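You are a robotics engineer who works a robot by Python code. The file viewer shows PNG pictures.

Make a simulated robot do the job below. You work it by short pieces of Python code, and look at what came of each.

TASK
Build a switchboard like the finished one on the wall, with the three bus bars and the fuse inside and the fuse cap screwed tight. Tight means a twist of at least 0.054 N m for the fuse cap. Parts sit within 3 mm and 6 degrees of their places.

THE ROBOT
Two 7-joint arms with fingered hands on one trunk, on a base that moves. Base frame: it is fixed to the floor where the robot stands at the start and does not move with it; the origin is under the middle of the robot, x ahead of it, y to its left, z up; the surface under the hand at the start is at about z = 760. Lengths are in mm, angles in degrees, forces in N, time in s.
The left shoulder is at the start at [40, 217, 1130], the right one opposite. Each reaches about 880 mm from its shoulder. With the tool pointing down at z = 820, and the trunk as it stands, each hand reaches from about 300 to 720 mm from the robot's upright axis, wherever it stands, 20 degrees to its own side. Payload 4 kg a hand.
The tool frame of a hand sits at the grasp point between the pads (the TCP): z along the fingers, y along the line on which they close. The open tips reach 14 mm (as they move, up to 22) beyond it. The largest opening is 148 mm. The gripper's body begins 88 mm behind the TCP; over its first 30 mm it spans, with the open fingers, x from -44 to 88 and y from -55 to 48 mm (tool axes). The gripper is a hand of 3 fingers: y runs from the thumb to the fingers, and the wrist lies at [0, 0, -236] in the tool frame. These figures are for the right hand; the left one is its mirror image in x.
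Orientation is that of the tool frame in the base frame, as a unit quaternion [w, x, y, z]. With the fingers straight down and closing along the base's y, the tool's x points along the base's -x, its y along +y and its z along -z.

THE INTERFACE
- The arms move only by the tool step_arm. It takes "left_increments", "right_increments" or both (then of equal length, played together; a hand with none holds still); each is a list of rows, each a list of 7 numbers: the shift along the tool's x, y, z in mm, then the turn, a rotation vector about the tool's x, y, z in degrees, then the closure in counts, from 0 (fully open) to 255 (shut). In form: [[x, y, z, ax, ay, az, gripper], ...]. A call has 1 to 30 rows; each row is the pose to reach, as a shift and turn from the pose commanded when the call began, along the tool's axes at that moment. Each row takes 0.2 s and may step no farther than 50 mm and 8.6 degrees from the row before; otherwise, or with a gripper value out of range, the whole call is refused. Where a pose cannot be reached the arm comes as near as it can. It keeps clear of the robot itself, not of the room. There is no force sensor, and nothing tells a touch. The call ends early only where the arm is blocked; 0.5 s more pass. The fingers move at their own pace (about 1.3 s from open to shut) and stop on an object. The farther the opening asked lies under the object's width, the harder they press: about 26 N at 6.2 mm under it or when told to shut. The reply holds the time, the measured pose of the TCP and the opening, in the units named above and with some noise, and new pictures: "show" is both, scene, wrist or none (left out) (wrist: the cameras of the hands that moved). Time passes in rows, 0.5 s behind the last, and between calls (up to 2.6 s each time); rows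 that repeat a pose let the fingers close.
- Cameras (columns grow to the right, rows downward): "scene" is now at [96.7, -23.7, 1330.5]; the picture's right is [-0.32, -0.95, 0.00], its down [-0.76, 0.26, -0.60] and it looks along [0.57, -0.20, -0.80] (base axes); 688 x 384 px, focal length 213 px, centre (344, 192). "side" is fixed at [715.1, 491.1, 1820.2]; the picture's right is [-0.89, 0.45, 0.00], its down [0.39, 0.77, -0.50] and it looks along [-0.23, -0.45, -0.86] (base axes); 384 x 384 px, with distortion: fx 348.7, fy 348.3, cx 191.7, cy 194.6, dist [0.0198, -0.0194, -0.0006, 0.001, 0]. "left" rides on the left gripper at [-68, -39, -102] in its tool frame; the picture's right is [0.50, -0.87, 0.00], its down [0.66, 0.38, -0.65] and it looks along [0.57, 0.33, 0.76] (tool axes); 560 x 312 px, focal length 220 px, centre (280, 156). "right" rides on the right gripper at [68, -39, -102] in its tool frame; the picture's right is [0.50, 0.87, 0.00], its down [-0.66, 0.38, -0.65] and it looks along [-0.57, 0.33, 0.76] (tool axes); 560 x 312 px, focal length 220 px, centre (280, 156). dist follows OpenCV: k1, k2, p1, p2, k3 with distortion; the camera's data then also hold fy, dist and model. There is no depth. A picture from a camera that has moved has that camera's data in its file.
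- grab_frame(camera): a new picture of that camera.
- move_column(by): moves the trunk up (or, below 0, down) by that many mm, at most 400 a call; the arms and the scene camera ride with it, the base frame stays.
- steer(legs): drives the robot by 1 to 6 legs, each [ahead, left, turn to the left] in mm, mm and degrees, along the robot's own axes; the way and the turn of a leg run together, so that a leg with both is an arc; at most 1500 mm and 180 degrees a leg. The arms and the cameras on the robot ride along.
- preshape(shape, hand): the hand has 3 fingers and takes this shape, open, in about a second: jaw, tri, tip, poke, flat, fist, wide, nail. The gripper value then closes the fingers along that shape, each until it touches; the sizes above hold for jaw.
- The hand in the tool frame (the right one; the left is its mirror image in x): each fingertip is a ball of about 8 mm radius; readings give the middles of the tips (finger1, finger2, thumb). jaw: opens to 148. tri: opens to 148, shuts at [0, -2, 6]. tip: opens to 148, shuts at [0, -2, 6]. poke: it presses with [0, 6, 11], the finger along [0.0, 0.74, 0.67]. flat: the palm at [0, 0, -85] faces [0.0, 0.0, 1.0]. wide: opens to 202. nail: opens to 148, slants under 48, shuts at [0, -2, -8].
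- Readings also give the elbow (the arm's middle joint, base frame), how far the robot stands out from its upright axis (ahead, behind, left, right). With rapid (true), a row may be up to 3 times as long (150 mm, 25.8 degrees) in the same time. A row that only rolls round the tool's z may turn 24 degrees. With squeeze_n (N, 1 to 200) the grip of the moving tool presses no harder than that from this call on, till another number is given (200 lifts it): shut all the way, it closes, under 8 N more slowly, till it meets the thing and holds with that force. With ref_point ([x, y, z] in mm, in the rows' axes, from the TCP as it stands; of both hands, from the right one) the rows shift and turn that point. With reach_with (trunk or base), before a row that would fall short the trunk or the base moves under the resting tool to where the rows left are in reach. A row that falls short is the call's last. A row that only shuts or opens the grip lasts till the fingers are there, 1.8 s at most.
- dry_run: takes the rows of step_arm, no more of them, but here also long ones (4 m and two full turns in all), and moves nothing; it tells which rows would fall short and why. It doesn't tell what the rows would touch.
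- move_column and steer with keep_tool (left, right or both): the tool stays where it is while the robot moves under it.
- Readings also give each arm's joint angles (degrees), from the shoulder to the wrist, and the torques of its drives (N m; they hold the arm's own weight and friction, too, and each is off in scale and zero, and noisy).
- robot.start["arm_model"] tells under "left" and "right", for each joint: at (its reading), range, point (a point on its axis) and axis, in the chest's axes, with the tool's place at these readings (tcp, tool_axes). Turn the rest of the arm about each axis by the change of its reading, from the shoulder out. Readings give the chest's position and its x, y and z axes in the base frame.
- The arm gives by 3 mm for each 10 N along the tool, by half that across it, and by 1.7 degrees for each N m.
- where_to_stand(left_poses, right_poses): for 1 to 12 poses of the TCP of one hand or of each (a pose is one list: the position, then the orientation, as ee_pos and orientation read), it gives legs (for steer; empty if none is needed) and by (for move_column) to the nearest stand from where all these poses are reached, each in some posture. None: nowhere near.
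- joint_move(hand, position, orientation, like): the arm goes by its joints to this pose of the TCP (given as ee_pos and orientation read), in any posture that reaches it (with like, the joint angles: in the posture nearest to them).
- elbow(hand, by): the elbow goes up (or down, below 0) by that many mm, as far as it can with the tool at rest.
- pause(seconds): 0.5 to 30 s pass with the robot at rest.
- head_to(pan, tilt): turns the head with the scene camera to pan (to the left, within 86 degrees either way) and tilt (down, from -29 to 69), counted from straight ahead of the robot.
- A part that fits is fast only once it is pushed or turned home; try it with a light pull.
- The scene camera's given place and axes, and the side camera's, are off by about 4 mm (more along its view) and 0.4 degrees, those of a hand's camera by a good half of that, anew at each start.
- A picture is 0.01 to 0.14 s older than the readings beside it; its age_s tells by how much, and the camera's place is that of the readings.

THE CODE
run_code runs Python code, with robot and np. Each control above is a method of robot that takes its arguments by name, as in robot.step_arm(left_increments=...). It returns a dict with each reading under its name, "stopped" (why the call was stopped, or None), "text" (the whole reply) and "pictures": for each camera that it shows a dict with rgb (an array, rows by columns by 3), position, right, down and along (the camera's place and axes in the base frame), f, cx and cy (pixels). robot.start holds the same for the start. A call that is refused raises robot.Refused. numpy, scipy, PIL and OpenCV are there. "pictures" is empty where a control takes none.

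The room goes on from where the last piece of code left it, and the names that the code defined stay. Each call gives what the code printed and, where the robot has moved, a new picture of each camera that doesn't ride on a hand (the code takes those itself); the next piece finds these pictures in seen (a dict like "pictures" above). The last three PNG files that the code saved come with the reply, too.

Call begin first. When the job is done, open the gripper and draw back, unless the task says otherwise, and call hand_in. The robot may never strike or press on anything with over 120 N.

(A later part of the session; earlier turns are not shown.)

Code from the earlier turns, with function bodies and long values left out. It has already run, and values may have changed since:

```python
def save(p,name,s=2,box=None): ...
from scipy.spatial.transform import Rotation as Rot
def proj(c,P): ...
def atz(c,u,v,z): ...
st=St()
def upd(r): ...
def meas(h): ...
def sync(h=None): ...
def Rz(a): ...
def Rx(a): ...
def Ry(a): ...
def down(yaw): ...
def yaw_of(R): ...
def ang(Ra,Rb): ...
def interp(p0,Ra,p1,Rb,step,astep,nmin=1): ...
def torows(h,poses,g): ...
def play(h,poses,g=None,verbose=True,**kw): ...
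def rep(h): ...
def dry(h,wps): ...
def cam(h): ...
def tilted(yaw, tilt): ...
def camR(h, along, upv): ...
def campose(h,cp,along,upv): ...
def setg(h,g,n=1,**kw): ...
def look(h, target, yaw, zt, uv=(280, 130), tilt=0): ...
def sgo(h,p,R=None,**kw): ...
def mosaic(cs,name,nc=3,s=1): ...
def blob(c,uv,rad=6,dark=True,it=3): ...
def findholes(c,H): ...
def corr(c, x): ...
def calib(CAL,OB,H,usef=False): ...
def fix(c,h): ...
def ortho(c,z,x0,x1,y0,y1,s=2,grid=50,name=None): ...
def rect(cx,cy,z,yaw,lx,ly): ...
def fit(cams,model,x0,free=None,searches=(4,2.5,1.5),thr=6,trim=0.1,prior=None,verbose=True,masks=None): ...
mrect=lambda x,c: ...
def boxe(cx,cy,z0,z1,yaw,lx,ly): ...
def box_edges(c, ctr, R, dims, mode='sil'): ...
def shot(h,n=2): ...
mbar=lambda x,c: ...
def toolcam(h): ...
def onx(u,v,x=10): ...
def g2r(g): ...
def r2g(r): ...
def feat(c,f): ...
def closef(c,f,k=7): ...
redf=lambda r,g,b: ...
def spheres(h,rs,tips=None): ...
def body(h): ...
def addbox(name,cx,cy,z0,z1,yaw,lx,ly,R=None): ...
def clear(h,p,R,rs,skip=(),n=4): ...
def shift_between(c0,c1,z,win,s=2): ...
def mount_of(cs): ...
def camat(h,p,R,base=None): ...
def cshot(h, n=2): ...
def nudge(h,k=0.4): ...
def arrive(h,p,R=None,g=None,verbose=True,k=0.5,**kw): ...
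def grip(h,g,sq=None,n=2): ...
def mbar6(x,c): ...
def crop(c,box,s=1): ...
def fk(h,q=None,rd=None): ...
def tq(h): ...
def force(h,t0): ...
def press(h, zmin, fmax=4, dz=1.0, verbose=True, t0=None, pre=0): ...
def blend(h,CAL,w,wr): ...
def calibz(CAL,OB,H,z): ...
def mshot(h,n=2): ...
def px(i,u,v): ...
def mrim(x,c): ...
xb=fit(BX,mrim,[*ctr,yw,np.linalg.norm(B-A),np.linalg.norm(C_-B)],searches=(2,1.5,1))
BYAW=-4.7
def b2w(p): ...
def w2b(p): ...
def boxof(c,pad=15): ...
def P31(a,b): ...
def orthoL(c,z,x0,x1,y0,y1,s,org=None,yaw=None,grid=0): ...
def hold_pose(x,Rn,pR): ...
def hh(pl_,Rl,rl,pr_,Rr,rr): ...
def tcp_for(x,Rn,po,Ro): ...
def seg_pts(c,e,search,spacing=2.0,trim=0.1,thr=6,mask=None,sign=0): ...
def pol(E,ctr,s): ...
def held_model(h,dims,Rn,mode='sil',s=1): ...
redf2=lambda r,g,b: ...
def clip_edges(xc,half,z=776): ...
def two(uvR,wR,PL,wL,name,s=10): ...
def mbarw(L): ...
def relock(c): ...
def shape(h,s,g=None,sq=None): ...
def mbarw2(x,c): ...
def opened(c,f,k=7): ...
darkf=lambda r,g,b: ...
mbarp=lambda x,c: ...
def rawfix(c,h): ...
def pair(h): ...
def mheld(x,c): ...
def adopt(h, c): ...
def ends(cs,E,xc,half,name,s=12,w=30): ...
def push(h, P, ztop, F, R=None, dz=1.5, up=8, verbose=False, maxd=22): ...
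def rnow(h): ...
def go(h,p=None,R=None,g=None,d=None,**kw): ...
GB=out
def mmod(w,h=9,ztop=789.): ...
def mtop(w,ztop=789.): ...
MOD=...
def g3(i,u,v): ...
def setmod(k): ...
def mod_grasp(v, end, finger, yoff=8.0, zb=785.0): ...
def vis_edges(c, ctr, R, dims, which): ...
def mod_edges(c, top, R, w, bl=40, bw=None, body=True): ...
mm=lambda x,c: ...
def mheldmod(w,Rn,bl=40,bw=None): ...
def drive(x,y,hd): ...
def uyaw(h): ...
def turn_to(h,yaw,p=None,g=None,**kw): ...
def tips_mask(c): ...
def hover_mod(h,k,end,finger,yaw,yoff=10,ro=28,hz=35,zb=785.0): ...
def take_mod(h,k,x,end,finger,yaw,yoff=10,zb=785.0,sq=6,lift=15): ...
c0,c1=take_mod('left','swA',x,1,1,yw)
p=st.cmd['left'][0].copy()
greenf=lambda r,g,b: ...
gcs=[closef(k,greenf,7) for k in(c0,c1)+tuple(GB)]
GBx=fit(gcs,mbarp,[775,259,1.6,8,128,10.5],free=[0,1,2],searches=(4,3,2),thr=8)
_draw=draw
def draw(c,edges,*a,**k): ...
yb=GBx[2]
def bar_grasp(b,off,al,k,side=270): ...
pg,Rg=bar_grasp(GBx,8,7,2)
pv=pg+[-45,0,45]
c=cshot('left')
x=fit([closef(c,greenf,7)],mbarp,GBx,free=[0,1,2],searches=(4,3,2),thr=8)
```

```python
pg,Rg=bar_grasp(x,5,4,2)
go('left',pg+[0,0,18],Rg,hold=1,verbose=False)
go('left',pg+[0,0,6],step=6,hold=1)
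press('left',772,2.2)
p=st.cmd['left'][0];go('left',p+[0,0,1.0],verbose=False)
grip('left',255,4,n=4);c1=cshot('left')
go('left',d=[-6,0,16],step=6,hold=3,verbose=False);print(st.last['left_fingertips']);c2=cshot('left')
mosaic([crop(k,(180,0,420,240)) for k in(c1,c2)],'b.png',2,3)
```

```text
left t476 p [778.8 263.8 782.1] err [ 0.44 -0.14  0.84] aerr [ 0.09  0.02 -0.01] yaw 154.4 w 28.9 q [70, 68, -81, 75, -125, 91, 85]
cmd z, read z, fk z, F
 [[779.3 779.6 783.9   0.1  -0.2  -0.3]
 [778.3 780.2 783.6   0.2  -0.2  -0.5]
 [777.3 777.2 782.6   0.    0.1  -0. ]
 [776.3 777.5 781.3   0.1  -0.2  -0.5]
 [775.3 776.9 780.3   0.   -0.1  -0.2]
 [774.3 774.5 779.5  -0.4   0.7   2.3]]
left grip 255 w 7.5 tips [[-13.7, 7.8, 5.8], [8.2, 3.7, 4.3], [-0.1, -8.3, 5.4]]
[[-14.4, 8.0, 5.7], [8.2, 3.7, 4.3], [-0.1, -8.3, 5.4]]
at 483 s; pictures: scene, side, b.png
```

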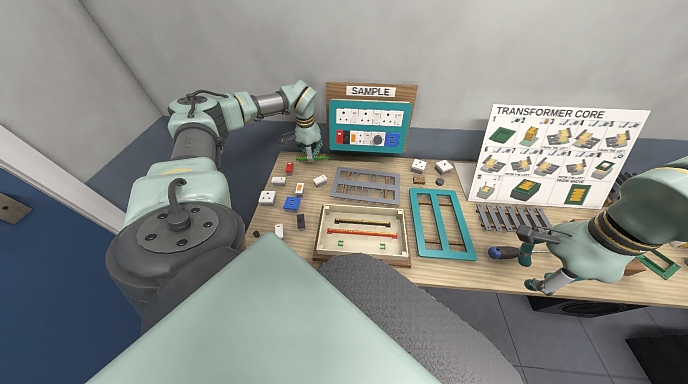

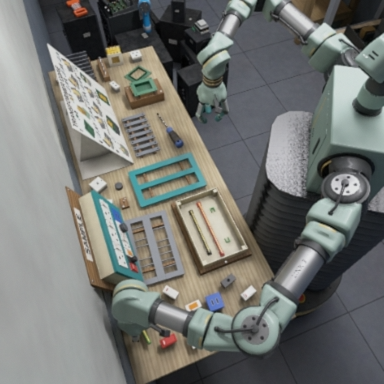

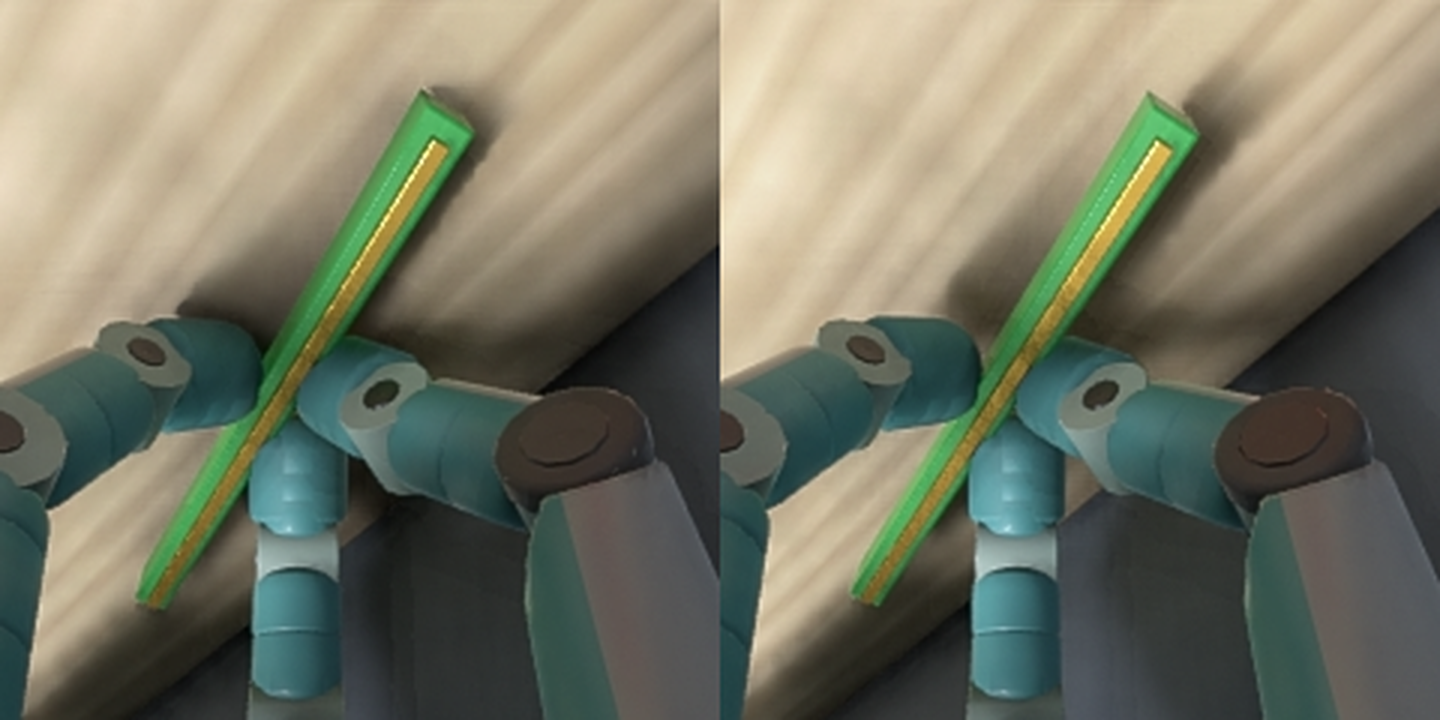

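```python
go('left',d=[-40,10,50],step=15,verbose=False)
go('left',[620,260,880],down(154),step=25,verbose=False)
drive(45,100,-20)
turn_to('left',-35,[520,130,880])
print(dry('left',[(b2w([-40,0,830]),down(-35)),(b2w([-40,0,783]),down(-35))]))
upd(robot.head_to(pan=20,tilt=52))
```

```text
None [47.2, 100.2, -20.0] [551.1, 395.3, 880.4] [398.1, -186.7, 919.6]
left t490 p [539.6 304.6 879.7] err [-1.13 -2.27 -0.57] aerr [-0.07 -0.09 -0.06] yaw 104.2 w 8.0 q [82, 71, -81, 122, -129, 112, 48]
left t494 p [528.3 217.4 879.6] err [-2.07 -1.03 -0.53] aerr [0.08 0.14 0.02] yaw 34.7 w 8.6 q [88, 58, -90, 122, -126, 109, -6]
left t496 p [517.6 128.  880.9] err [-2.4 -2.   0.9] aerr [ 0.25  0.04 -0.02] yaw -35.0 w 7.9 q [94, 44, -98, 119, -121, 102, -62]
every row is in reach
left fingertips at the last pose, as now bent (base frame): [[422.0, 85.0, 776.0], [401.0, 93.0, 777.0], [401.0, 79.0, 777.0]]
at 497 s; pictures: scene, side
```

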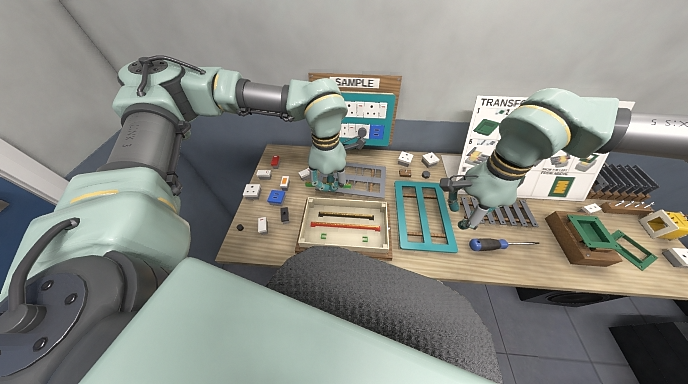

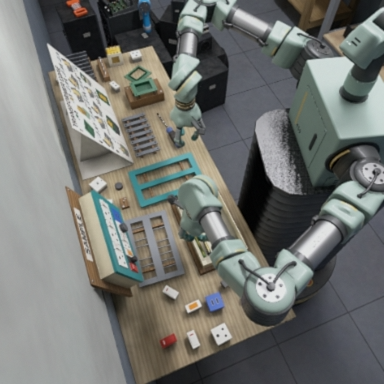

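```python
Rn_g=down(150).T
def mheld(x,c):
    p,R=c['hold'];ctr=p+R@x[:3];return pol(box_edges(c,ctr,R@Rn_g@Rot.from_rotvec(np.radians(x[3:6])).as_matrix(),x[6:9]),ctr,1)
x0=np.r_[Rg.T@(np.array([x[0],x[1],765.3])-pg),0,0,0,8,128,10.5];print(x0)
pA,RA=tcp_for(x0,Rn_g,b2w([-36,0,822]),Rz(BYAW+180))
go('left',pA+[0,0,20],RA,step=20,verbose=False)
arrive('left',pA,RA,step=10,k=0.7)
def single(h):
    a=relock(cshot(h));dp,dy=a['lock'];p,R=a['tcp'];Rr=Rz(-dy)
    a['hold']=(xb[:3]+Rr@(p-(xb[:3]+dp)),Rr@R);print('lock',a['lock']);return a
c=single('left')
xg=fit([closef(c,greenf,7)],mheld,x0,free=range(6),searches=(6,4,3,2),thr=8,prior=[.1,.1,.3,.3,.5,.3,0,0,0])
draw(c,mheld(xg,c)+mrim(xb,0)+clip_edges(-36,64.5,775),2.8,box=(0,0,560,312),pts=fit.pts[0]).save('a.png')
```

```text
[ -1.19   6.46   9.69   0.     0.     0.     8.   128.    10.5 ]
left t500 p [405.8  81.8 832.1] err [-0.77 -0.92  0.41] aerr [ 0.14  0.08 -0.1 ] yaw -34.8 w 8.1 q [86, 32, -98, 133, -132, 102, -35]
lock (array([-0.3 ,  0.65,  0.24]), np.float64(0.20187725451196403))
fit [ -0.29   7.16   9.82  -0.59 -13.93   1.87   8.   128.    10.5 ] n 134 mad 0.12 inl 0.99
at 500 s; pictures: scene, side, a.png
```

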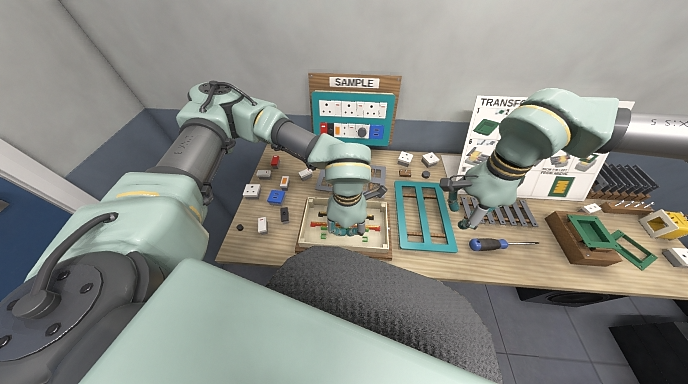

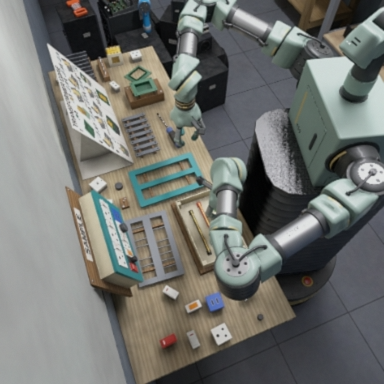

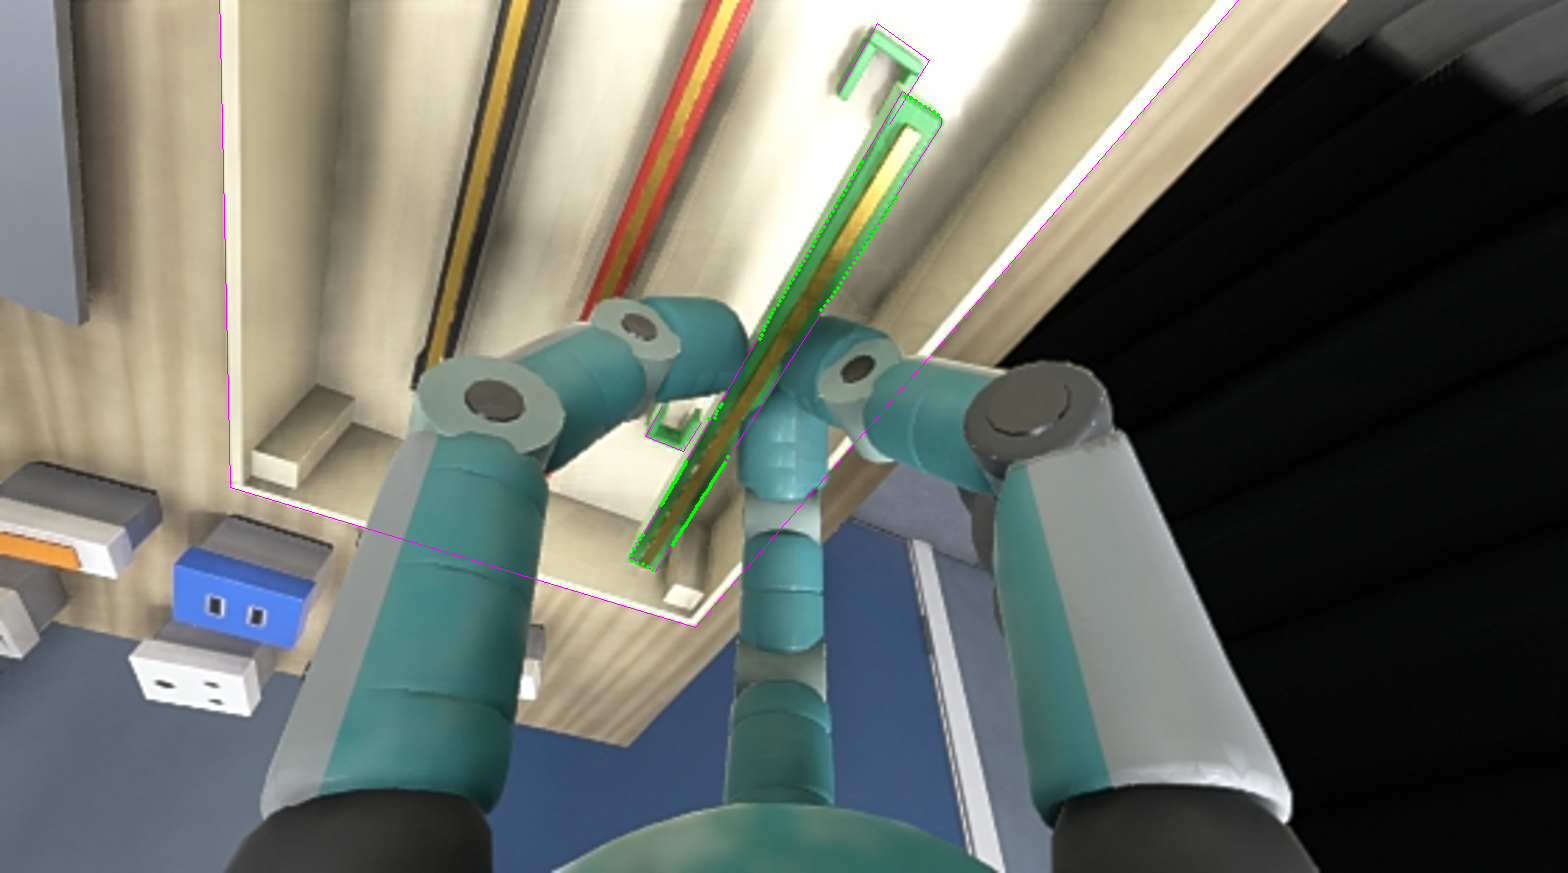

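```python
c2['hold']=c2['tcp']
xg=fit([closef(c2,greenf,7)],mheld,x0,free=range(6),searches=(5,4,3,2),thr=8,prior=[.1,.1,.3,.3,.5,.3,0,0,0])
a=draw(c2,mheld(xg,c2),4,box=(250,0,370,220),pts=fit.pts[0]);b=draw(c,mheld(xg,c),4,box=(220,0,340,220))
mosaic([a,b],'b.png',2)
adopt('left',c)
xh=xg[:6].copy();xh[4]=0
bot=hold_pose(xg,Rn_g,(np.zeros(3),np.eye(3)));bot=bot[0]-bot[1][:,2]*5.25;xh[:3]=bot-Rn_g[:,2]*-5.25*1
print(xh)
pB,RB=tcp_for(xh,Rn_g,b2w([-36,0,783]),Rz(BYAW+180));print(clear('left',pB,RB,[9,16,9]))
go('left',pB,RB,step=8,hold=2)
c=single('left');print(w2b(hold_pose(xh,Rn_g,c['hold'])[0]))
def ends1(c,E,xc,half,name,s=12,w=30):
    ims=[]
    for sg in(-1,1):
        uv=proj(c,b2w([xc,sg*(half-5),778])).astype(int);ims.append(draw(c,E,s,box=(uv[0]-w,uv[1]-w,uv[0]+w,uv[1]+w)))
    mosaic(ims,name,2)
ends1(c,mheld(xg,c)+clip_edges(-36,64.5,775),-36,64.5,'a.png')
```

```text
fit [ -1.21   7.71   9.4    1.36  -3.31   1.14   8.   128.    10.5 ] n 139 mad 0.10 inl 0.97
[-1.01  7.45  9.39  1.36  0.    1.14]
[(2.8, 'boxframe'), (7.4, 'wallF'), (56.6, 'wallB'), (64.1, 'wallR')]
left t502 p [405.3  82.1 792.9] err [-0.72  0.41  0.65] aerr [-0.23 -0.13  0.56] yaw -35.3 w 8.1 q [82, 30, -102, 131, -137, 100, -34]
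lock (array([0.11, 1.36, 0.07]), np.float64(-0.4836402036254208))
[-35.98  -1.67 782.93]
at 502 s; pictures: scene, side, b.png, a.png
```

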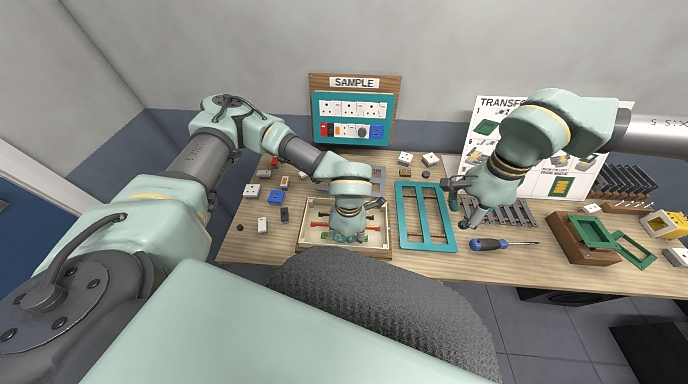

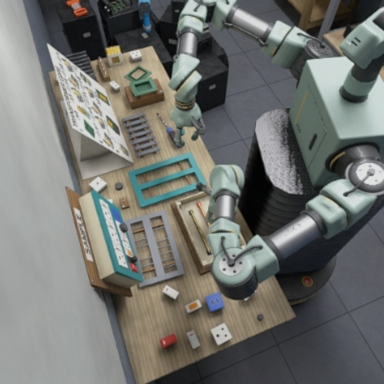

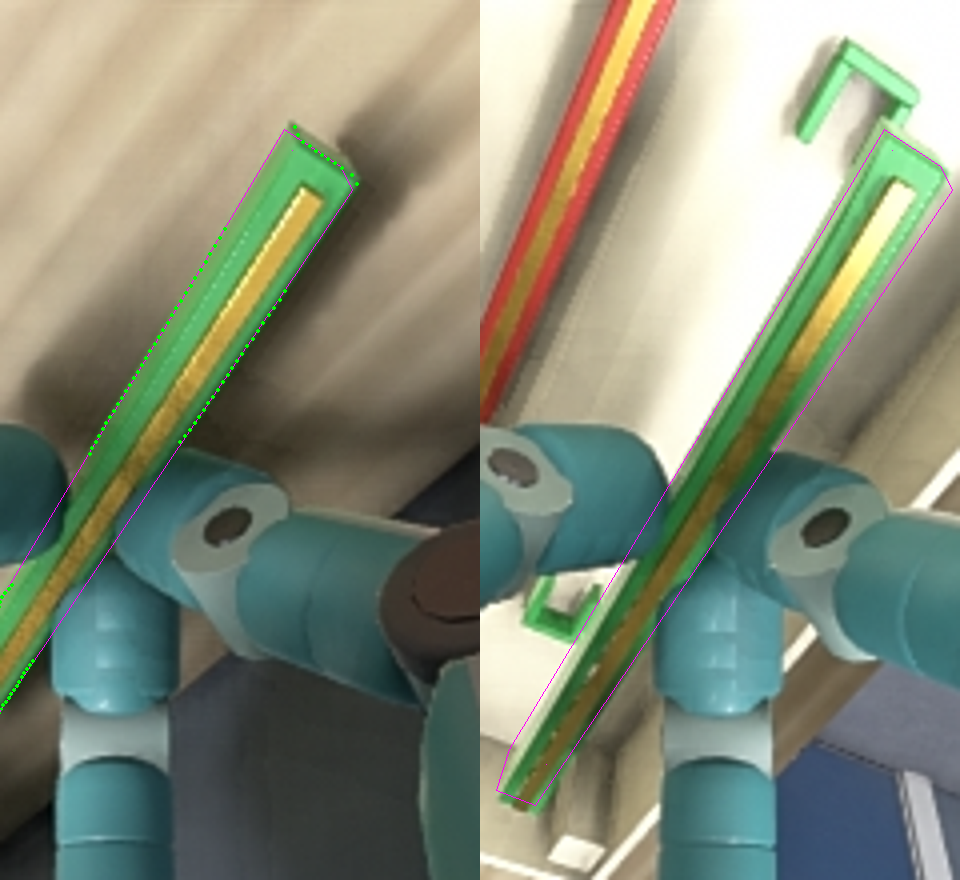

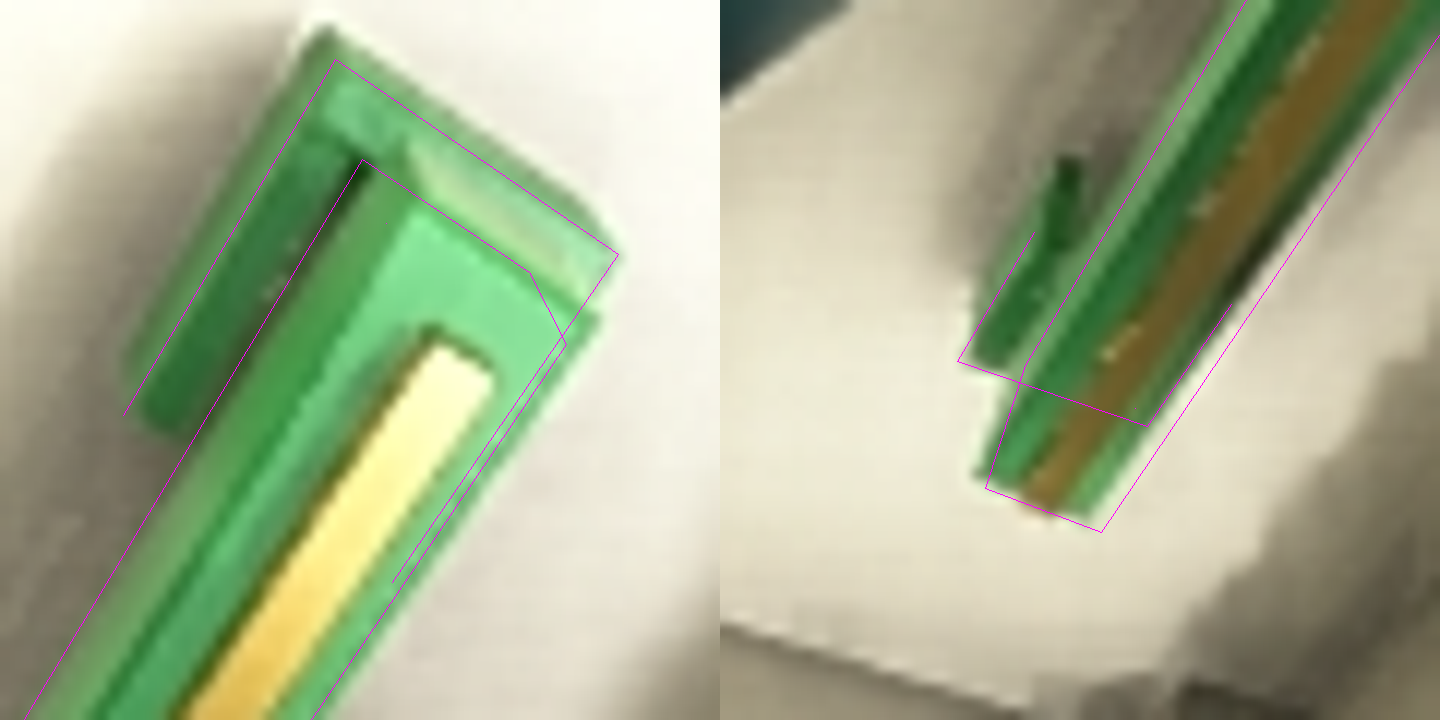

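```python
print(st.last['left_fingertips'],c2['tips'])
gf2=lambda r,g,b:100+300*(g-r)/(g+r+20)
x3=fit([closef(c,gf2,7)],mheld,xg,free=[0,1,3,5],searches=(3,2,1.5),thr=4,prior=[.1,.1,.3,.3,.5,.3,0,0,0])
P,Ro=hold_pose(x3,Rn_g,c['hold']);print('centre',w2b(P),'ends',w2b(P+Ro@[0,64,-5.25]),w2b(P+Ro@[0,-64,-5.25]))
draw(c,mheld(x3,c),6,box=(215,20,350,215),pts=fit.pts[0]).save('a.png')
```

```text
[[-14.4, 7.0, 6.5], [6.5, 3.3, 3.9], [-0.1, -8.3, 5.4]] [[-14.4   8.    5.7]
 [  8.2   3.7   4.3]
 [ -0.1  -8.3   5.4]]
fit [ -1.65   7.74   9.4    2.29  -3.31   0.49   8.   128.    10.5 ] n 135 mad 0.13 inl 0.90
centre [-35.28  -1.75 782.92] ends [-35.7  -65.82 778.7 ] [-35.47  62.16 776.66]
at 502 s; pictures: a.png
```

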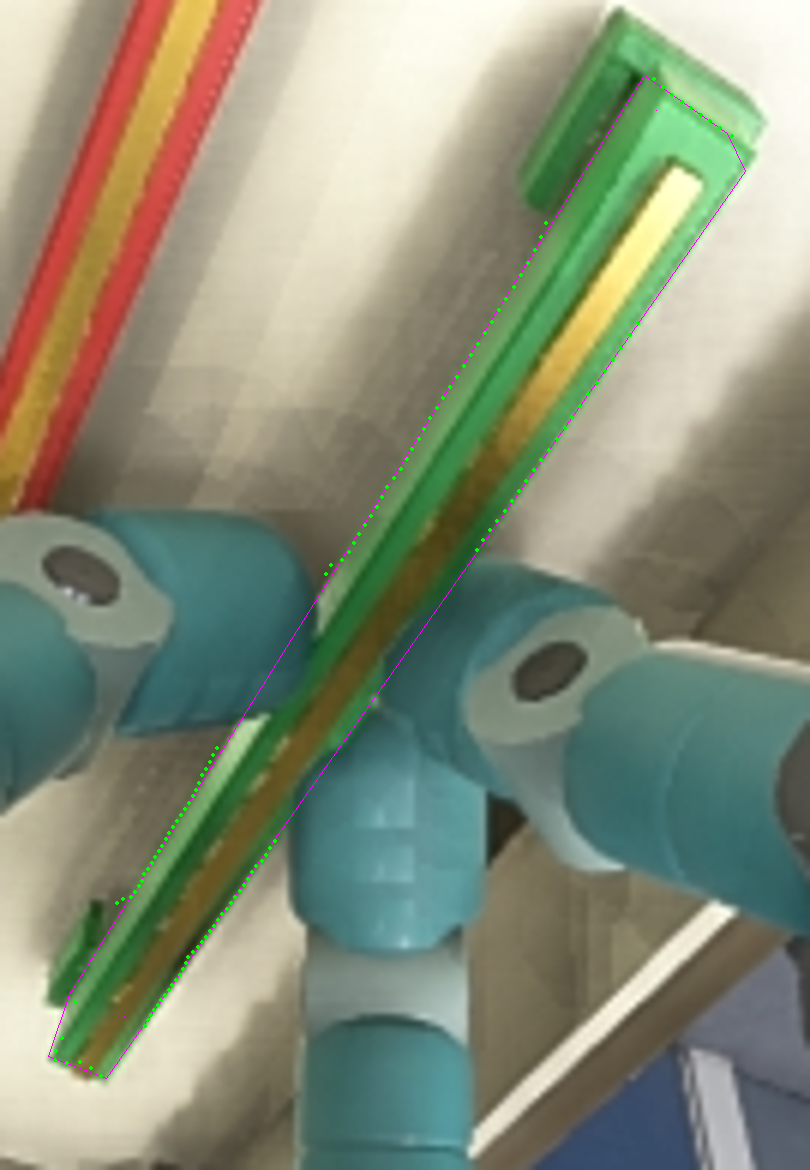

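```python
go('left',d=Rz(BYAW)@[-0.3,1.6,1.0],hold=1,verbose=False)
press('left',780,3)
c=single('left');print(st.last['left_fingertips'])
ends1(c,clip_edges(-36,64.5,775),-36,64.5,'a.png')
```

```text
cmd z, read z, fk z, F
 [[791.2 792.1 793.5   0.1  -0.3  -1.2]
 [790.2 789.8 792.   -0.3  -0.4  -1.1]
 [789.2 789.1 791.   -0.3  -0.4  -0.9]
 [788.2 787.6 790.4  -0.5  -0.   -0.1]
 [787.2 786.8 788.5  -0.2  -0.2  -0.4]
 [786.2 786.7 788.5  -0.   -0.5  -1.6]
 [785.2 785.4 787.8  -0.9   0.2  -0.3]
 [784.2 785.  786.7  -0.4   0.1  -1.8]
 [783.2 784.8 785.9  -0.5  -0.5   2.2]
 [782.2 784.2 786.    0.2  -0.2   4.2]]
lock (array([ 0.58, -0.1 , -1.24]), np.float64(-0.40090319306936806))
[[-14.2, 7.4, 5.5], [6.6, 2.7, 2.8], [-0.1, -8.3, 5.4]]
at 508 s; pictures: scene, side, a.png
```

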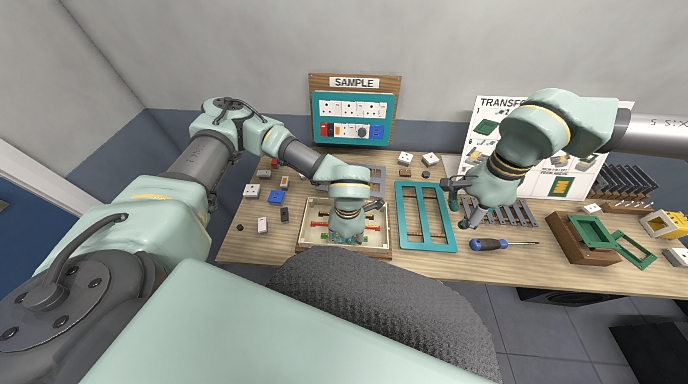

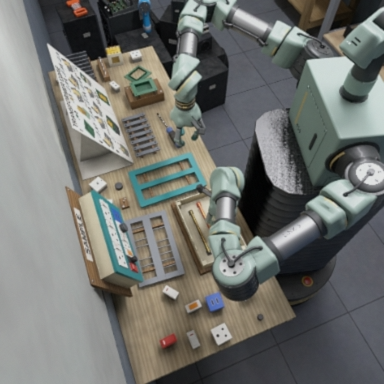

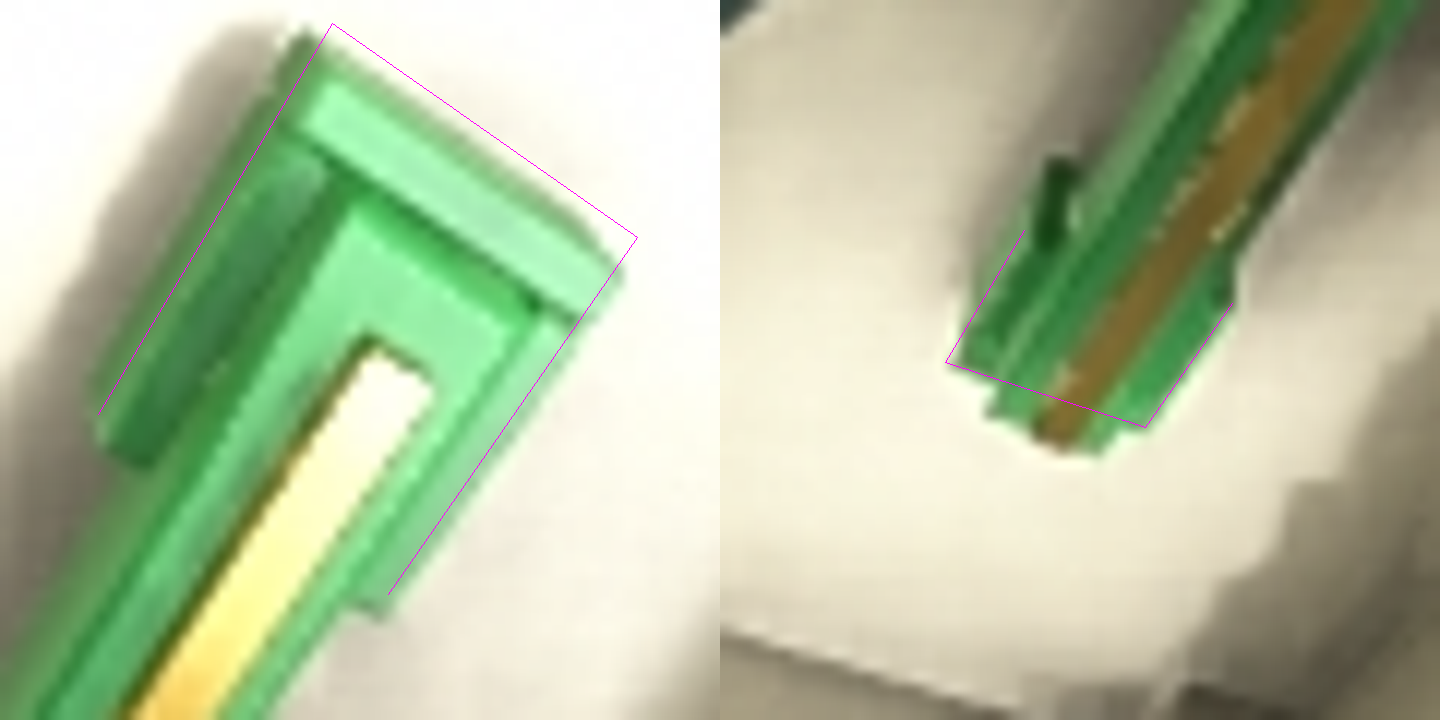

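```python
p=st.cmd['left'][0].copy();p[2]=785.5;go('left',p,verbose=False)
go('left',p+Rz(BYAW)@[2.5,0,0],g=r2g(24),hold=3,verbose=False);print(st.last['left_fingertips'])
go('left',d=[0,0,25],step=8,verbose=False)
grip('left',255,200)
Rp=down(-30+BYAW)
for xl,yl in((-36,0),(-36,-50),(-36,50)):
    push('left',b2w([xl,yl,0]),800,22,Rp,dz=2)
def pull_bar(h,xl,side,R):
    go(h,b2w([xl+side*3,0,812]),R,verbose=False)
    grip(h,r2g(22),4)
    go(h,b2w([xl+side*3,0,785.5]),step=8,hold=1,verbose=False)
    grip(h,255,4,n=3);go(h,d=[0,0,0.8],verbose=False);t0=tq(h);out=[]
    for k in range(4):
        go(h,d=[0,0,0.8],verbose=False);out.append((round(st.cmd[h][0][2],1),meas(h)[0][2],round(force(h,t0)[2],1)))
    print('pull',out)
    go(h,b2w([xl+side*3,0,785.5]),verbose=False);go(h,b2w([xl+side*1,0,785.5]),g=r2g(24),hold=3,verbose=False)
    go(h,b2w([xl+side*1,0,815]),step=10,verbose=False)
pull_bar('left',-36,-1,Rp)
turn_to('left',150+BYAW,b2w([20,0,835]),verbose=False)
pull_bar('left',36,1,down(150+BYAW))
go('left',b2w([0,30,880]),g=0,hold=4)
c=mshot('left');save(c,'a.png',2.8)
```

```text
[[-19.0, 11.1, 4.4], [20.9, 11.1, 6.2], [0.5, -23.7, 6.1]]
left grip 255 w 0.0 tips [[-5.1, 3.0, 4.7], [5.3, 2.2, 4.7], [0.2, -6.0, 4.7]]
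push [-36.  -0.] read z [800.4, 799.5, 799.4, 799.2, 799.1, 799.0] F [-0.0, 3.0, 7.0, 12.0, 17.0, 23.0]
push [-36. -50.] read z [800.6, 799.7, 799.5, 799.3, 799.2, 799.5, 799.4] F [1.0, 4.0, 8.0, 13.0, 18.0, 21.0, 25.0]
push [-36.  50.] read z [799.7, 799.7, 799.6, 799.4, 799.4, 799.2, 796.9] F [0.0, 4.0, 8.0, 12.0, 16.0, 20.0, 25.0]
left grip 206.75675675675674 w 28.4 tips [[-18.9, 9.9, 6.3], [19.6, 11.6, 5.9], [-0.6, -22.1, 5.9]]
left grip 255 w 7.3 tips [[-13.1, 8.7, 6.2], [8.1, 4.3, 5.0], [-0.4, -9.8, 5.6]]
pull [(np.float64(787.1), np.float64(785.7), np.float64(-2.0)), (np.float64(787.9), np.float64(785.9), np.float64(-1.0)), (np.float64(788.7), np.float64(786.8), np.float64(-1.4)), (np.float64(789.5), np.float64(787.1), np.float64(-2.3))]
left grip 206.75675675675674 w 27.0 tips [[-19.7, 11.0, 5.2], [19.0, 10.6, 5.7], [-0.4, -22.3, 5.7]]
left grip 255 w 5.9 tips [[-12.6, 7.5, 6.3], [9.8, 4.6, 4.7], [-0.5, -9.9, 7.3]]
pull [(np.float64(787.1), np.float64(787.2), np.float64(-1.5)), (np.float64(787.9), np.float64(787.4), np.float64(-0.9)), (np.float64(788.7), np.float64(787.5), np.float64(-2.0)), (np.float64(789.5), np.float64(786.4), np.float64(-1.7))]
left t559 p [447.5 116.8 880. ] err [-2.06  2.5   0.  ] aerr [ 0.11 -0.03  0.26] yaw 145.6 w 147.9 q [75, 39, -72, 131, -142, 130, 118]
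at 559 s; pictures: scene, side, a.png
```

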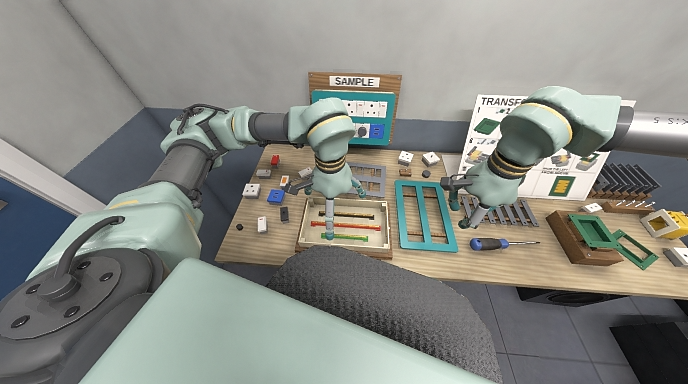

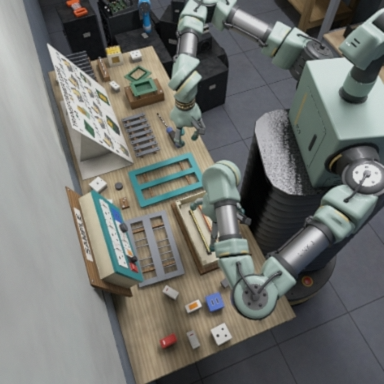

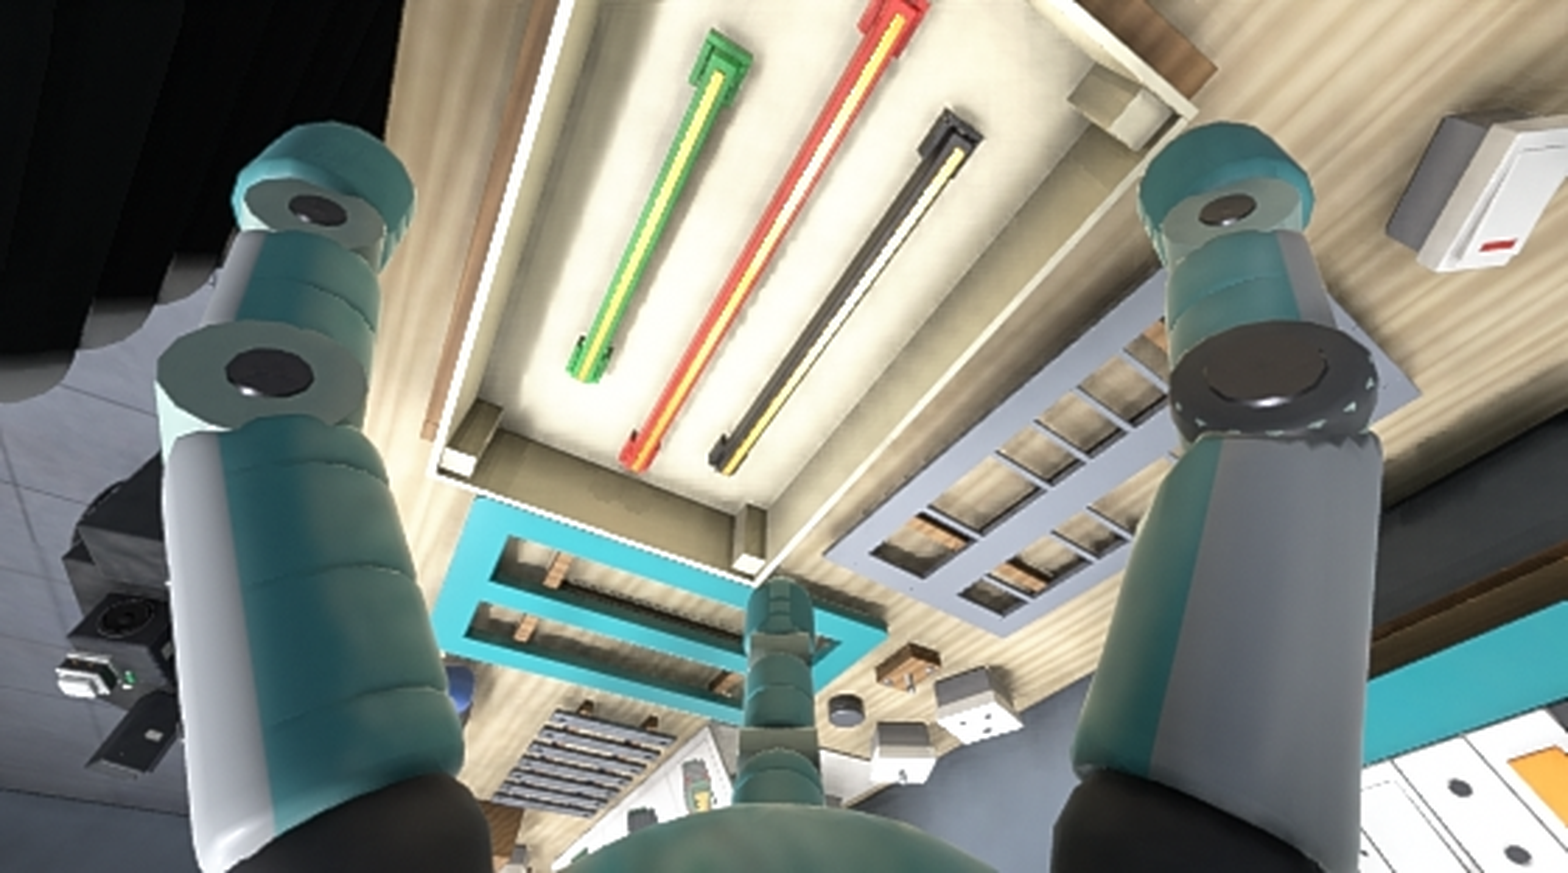

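```python
nudge('left',0.8)
GV=[]
for p,y in(([560,70,890],200),([590,120,860],150),([600,20,860],110),([570,0,860],210)):
    print(clear('left',p,down(y),82,n=2))
    if sgo('left',p,down(y),hold=3) is None: continue
    nudge('left',0.3);GV.append(mshot('left'))
mosaic(GV,'a.png',2,1.5)
mosaic([orthoL(c,774,-85,85,-130,130,3,org=[638.5,60],yaw=-9.7,grid=20) for c in GV],'b.png',2)
```

```text
[(47.5, 'sample'), (70.8, 'wallB')]
left t561 p [561.4  69.3 889.9] err [ 1.4 -0.7 -0.1] aerr [0.11 0.02 0.04] yaw -160.0 w 147.9 q [76, 32, -69, 103, -149, 134, 148]
[(42.7, 'wallB'), (56.5, 'sample')]
left t563 p [591.9 119.8 859.7] err [ 1.9 -0.2 -0.3] aerr [-0.14 -0.08 -0.13] yaw 149.9 w 147.9 q [78, 40, -77, 102, -139, 118, 100]
[(11.6, 'sample'), (43.2, 'wallB')]
left t565 p [600.1  19.1 861.4] err [ 0.1 -0.9  1.4] aerr [ 0.09 -0.07 -0.05] yaw 110.0 w 147.9 q [84, 25, -85, 87, -133, 112, 65]
[(32.9, 'sample'), (41.3, 'wallB')]
left t568 p [570.7   0.2 859.9] err [ 0.7  0.2 -0.1] aerr [-0.14  0.08  0.13] yaw -149.9 w 147.9 q [75, 21, -71, 91, -150, 129, 160]
at 568 s; pictures: scene, side, a.png, b.png
```

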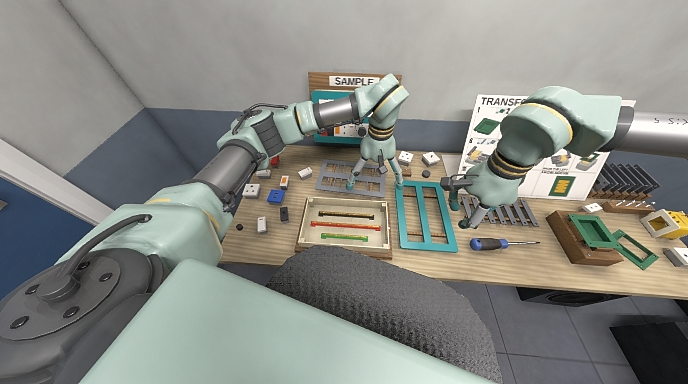

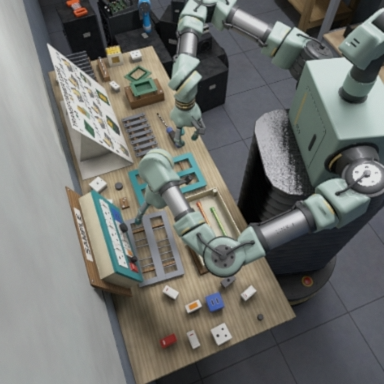

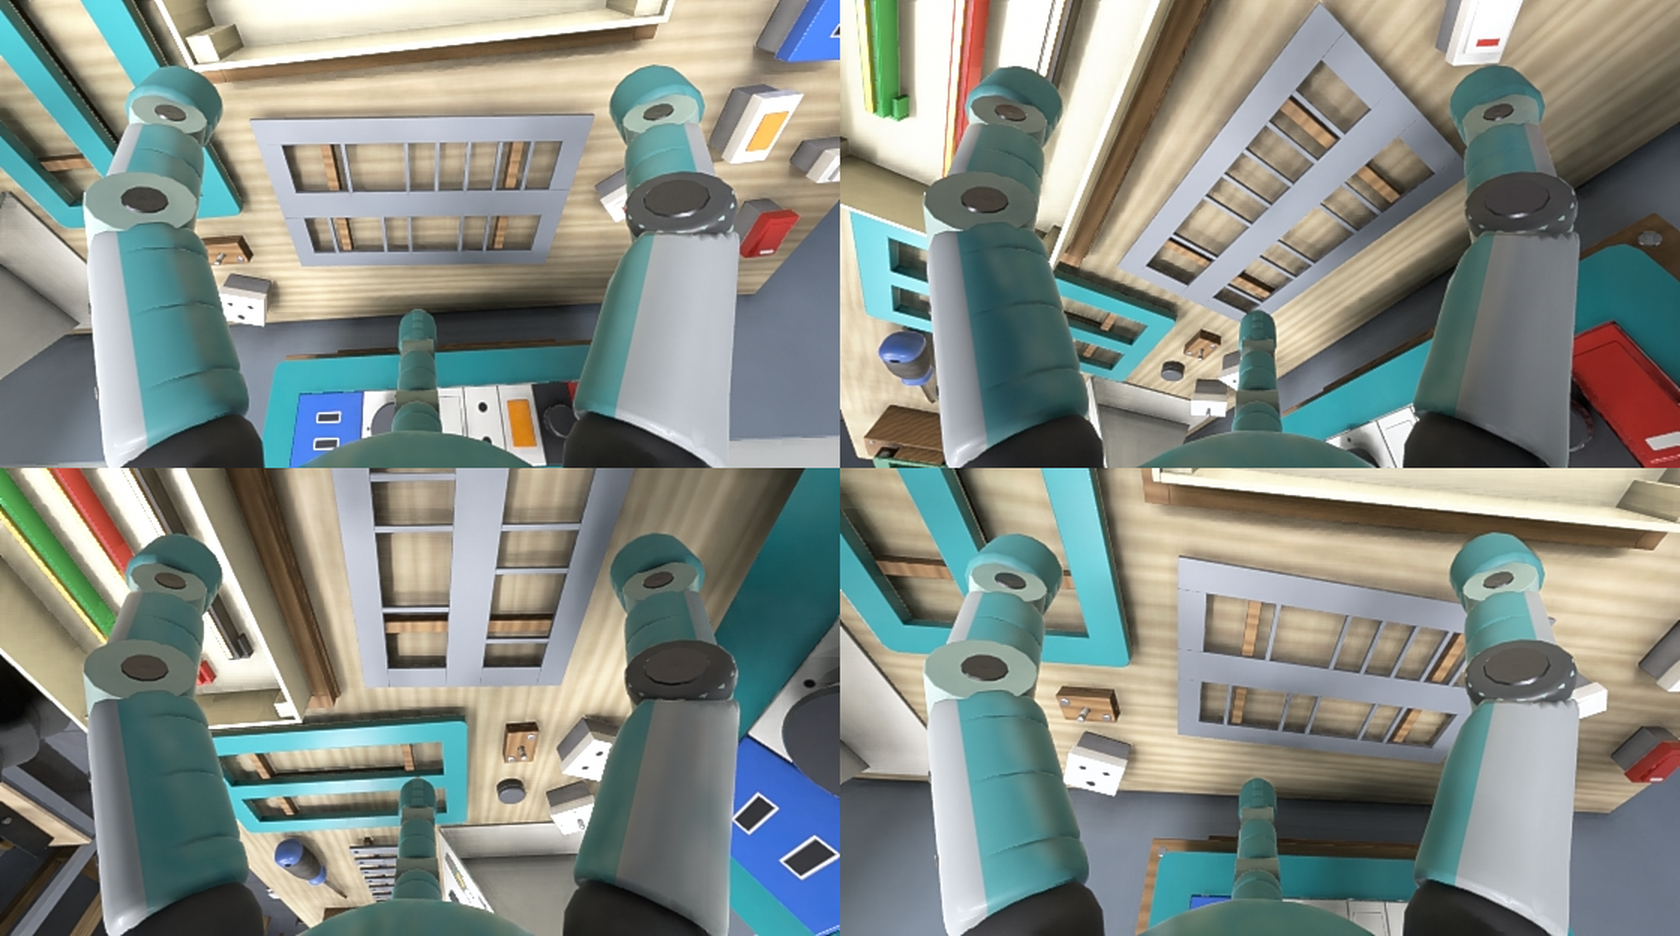

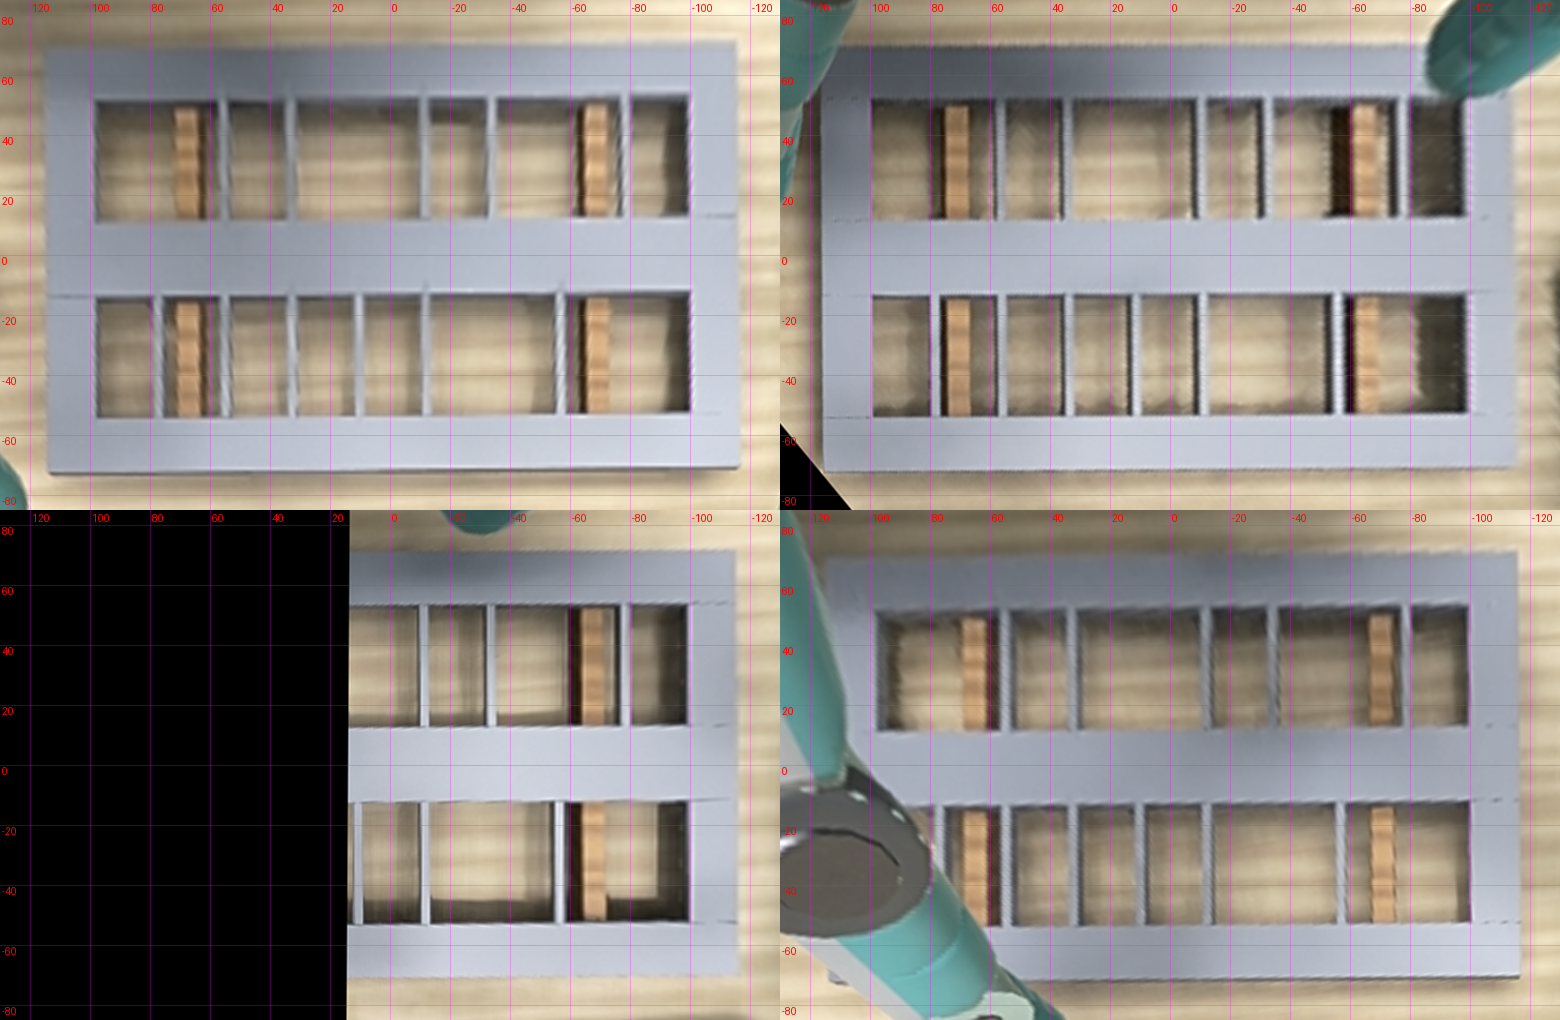

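```python
TOP=[2,1,2,1,2,1];BOT=[1,1,1,1,1,2,2]
def slots(row,pitch=22.5):
    y=4.5*pitch;out=[]
    for n in row: out.append((y-n*pitch/2,n));y-=n*pitch
    return out
GP=dict(LX=141.,LY=231.,row=32.5,sl=41.,rib=3.,pitch=22.5,th=4.)
def grid_edges(c,P,R,g,outer=True,inner=True):
    # top-face edges that stand against what lies beyond or below (the far sides, seen from the camera, show a wall)
    E=[];cl=R.T@(c.get('_p0',c['position'])-P)
    def add(a,b,n,keep_far=True):
        a=np.array([*a,0.]);b=np.array([*b,0.]);E.append((P+R@a,P+R@b))
    hx,hy=g['LX']/2,g['LY']/2
    if outer:
        for s in(-1,1):
            add((s*hx,-hy),(s*hx,0),0);add((s*hx,0),(s*hx,hy),0);add((-hx,s*hy),(hx,s*hy),0)
    if inner:
        for xr,row in((g['row'],TOP),(-g['row'],BOT)):
            for yc,n in slots(row,g['pitch']):
                a=g['sl']/2;b=(n*g['pitch']-g['rib'])/2
                for s in(-1,1):
                    add((xr+s*a,yc-b),(xr+s*a,yc+b),0);add((xr-a,yc+s*b),(xr+a,yc+s*b),0)
    return E
def mgridp(x,c):
    g=dict(LX=x[4],LY=x[5],row=x[6],sl=x[7],rib=x[8],pitch=x[9]);return grid_edges(c,x[:3],Rz(x[3]),g)
x=fit(GV,mgridp,[638.5,60.3,774,-9.4,141,231,32.5,41,3,22.5],searches=(1.5,1.2,1),thr=5)
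for c in GV:
    fit([c],mgridp,x,free=[0,1,2,3],searches=(1.5,1.2,1),thr=5)
GRID=x
c=GV[3];xx=fit([c],mgridp,x,free=[0,1,2,3],searches=(1.5,1.2,1),thr=5);draw(c,mgridp(xx,c),7,box=(215,50,430,205),pts=fit.pts[0]).save('a.png')
```

```text
fit [638.66  59.43 772.85  -9.23 142.33 232.92  32.94  40.91   2.76  22.47] n 3621 mad 0.15 inl 0.99
fit [638.69  59.26 772.63  -9.19 142.33 232.92  32.94  40.91   2.76  22.47] n 934 mad 0.09 inl 1.00
fit [638.53  59.55 772.9   -9.34 142.33 232.92  32.94  40.91   2.76  22.47] n 1021 mad 0.11 inl 1.00
fit [638.68  59.38 773.06  -9.32 142.33 232.92  32.94  40.91   2.76  22.47] n 758 mad 0.15 inl 0.98
fit [638.97  59.63 772.54  -9.21 142.33 232.92  32.94  40.91   2.76  22.47] n 917 mad 0.10 inl 1.00
fit [638.97  59.63 772.54  -9.21 142.33 232.92  32.94  40.91   2.76  22.47] n 917 mad 0.10 inl 1.00
at 568 s; pictures: a.png
```

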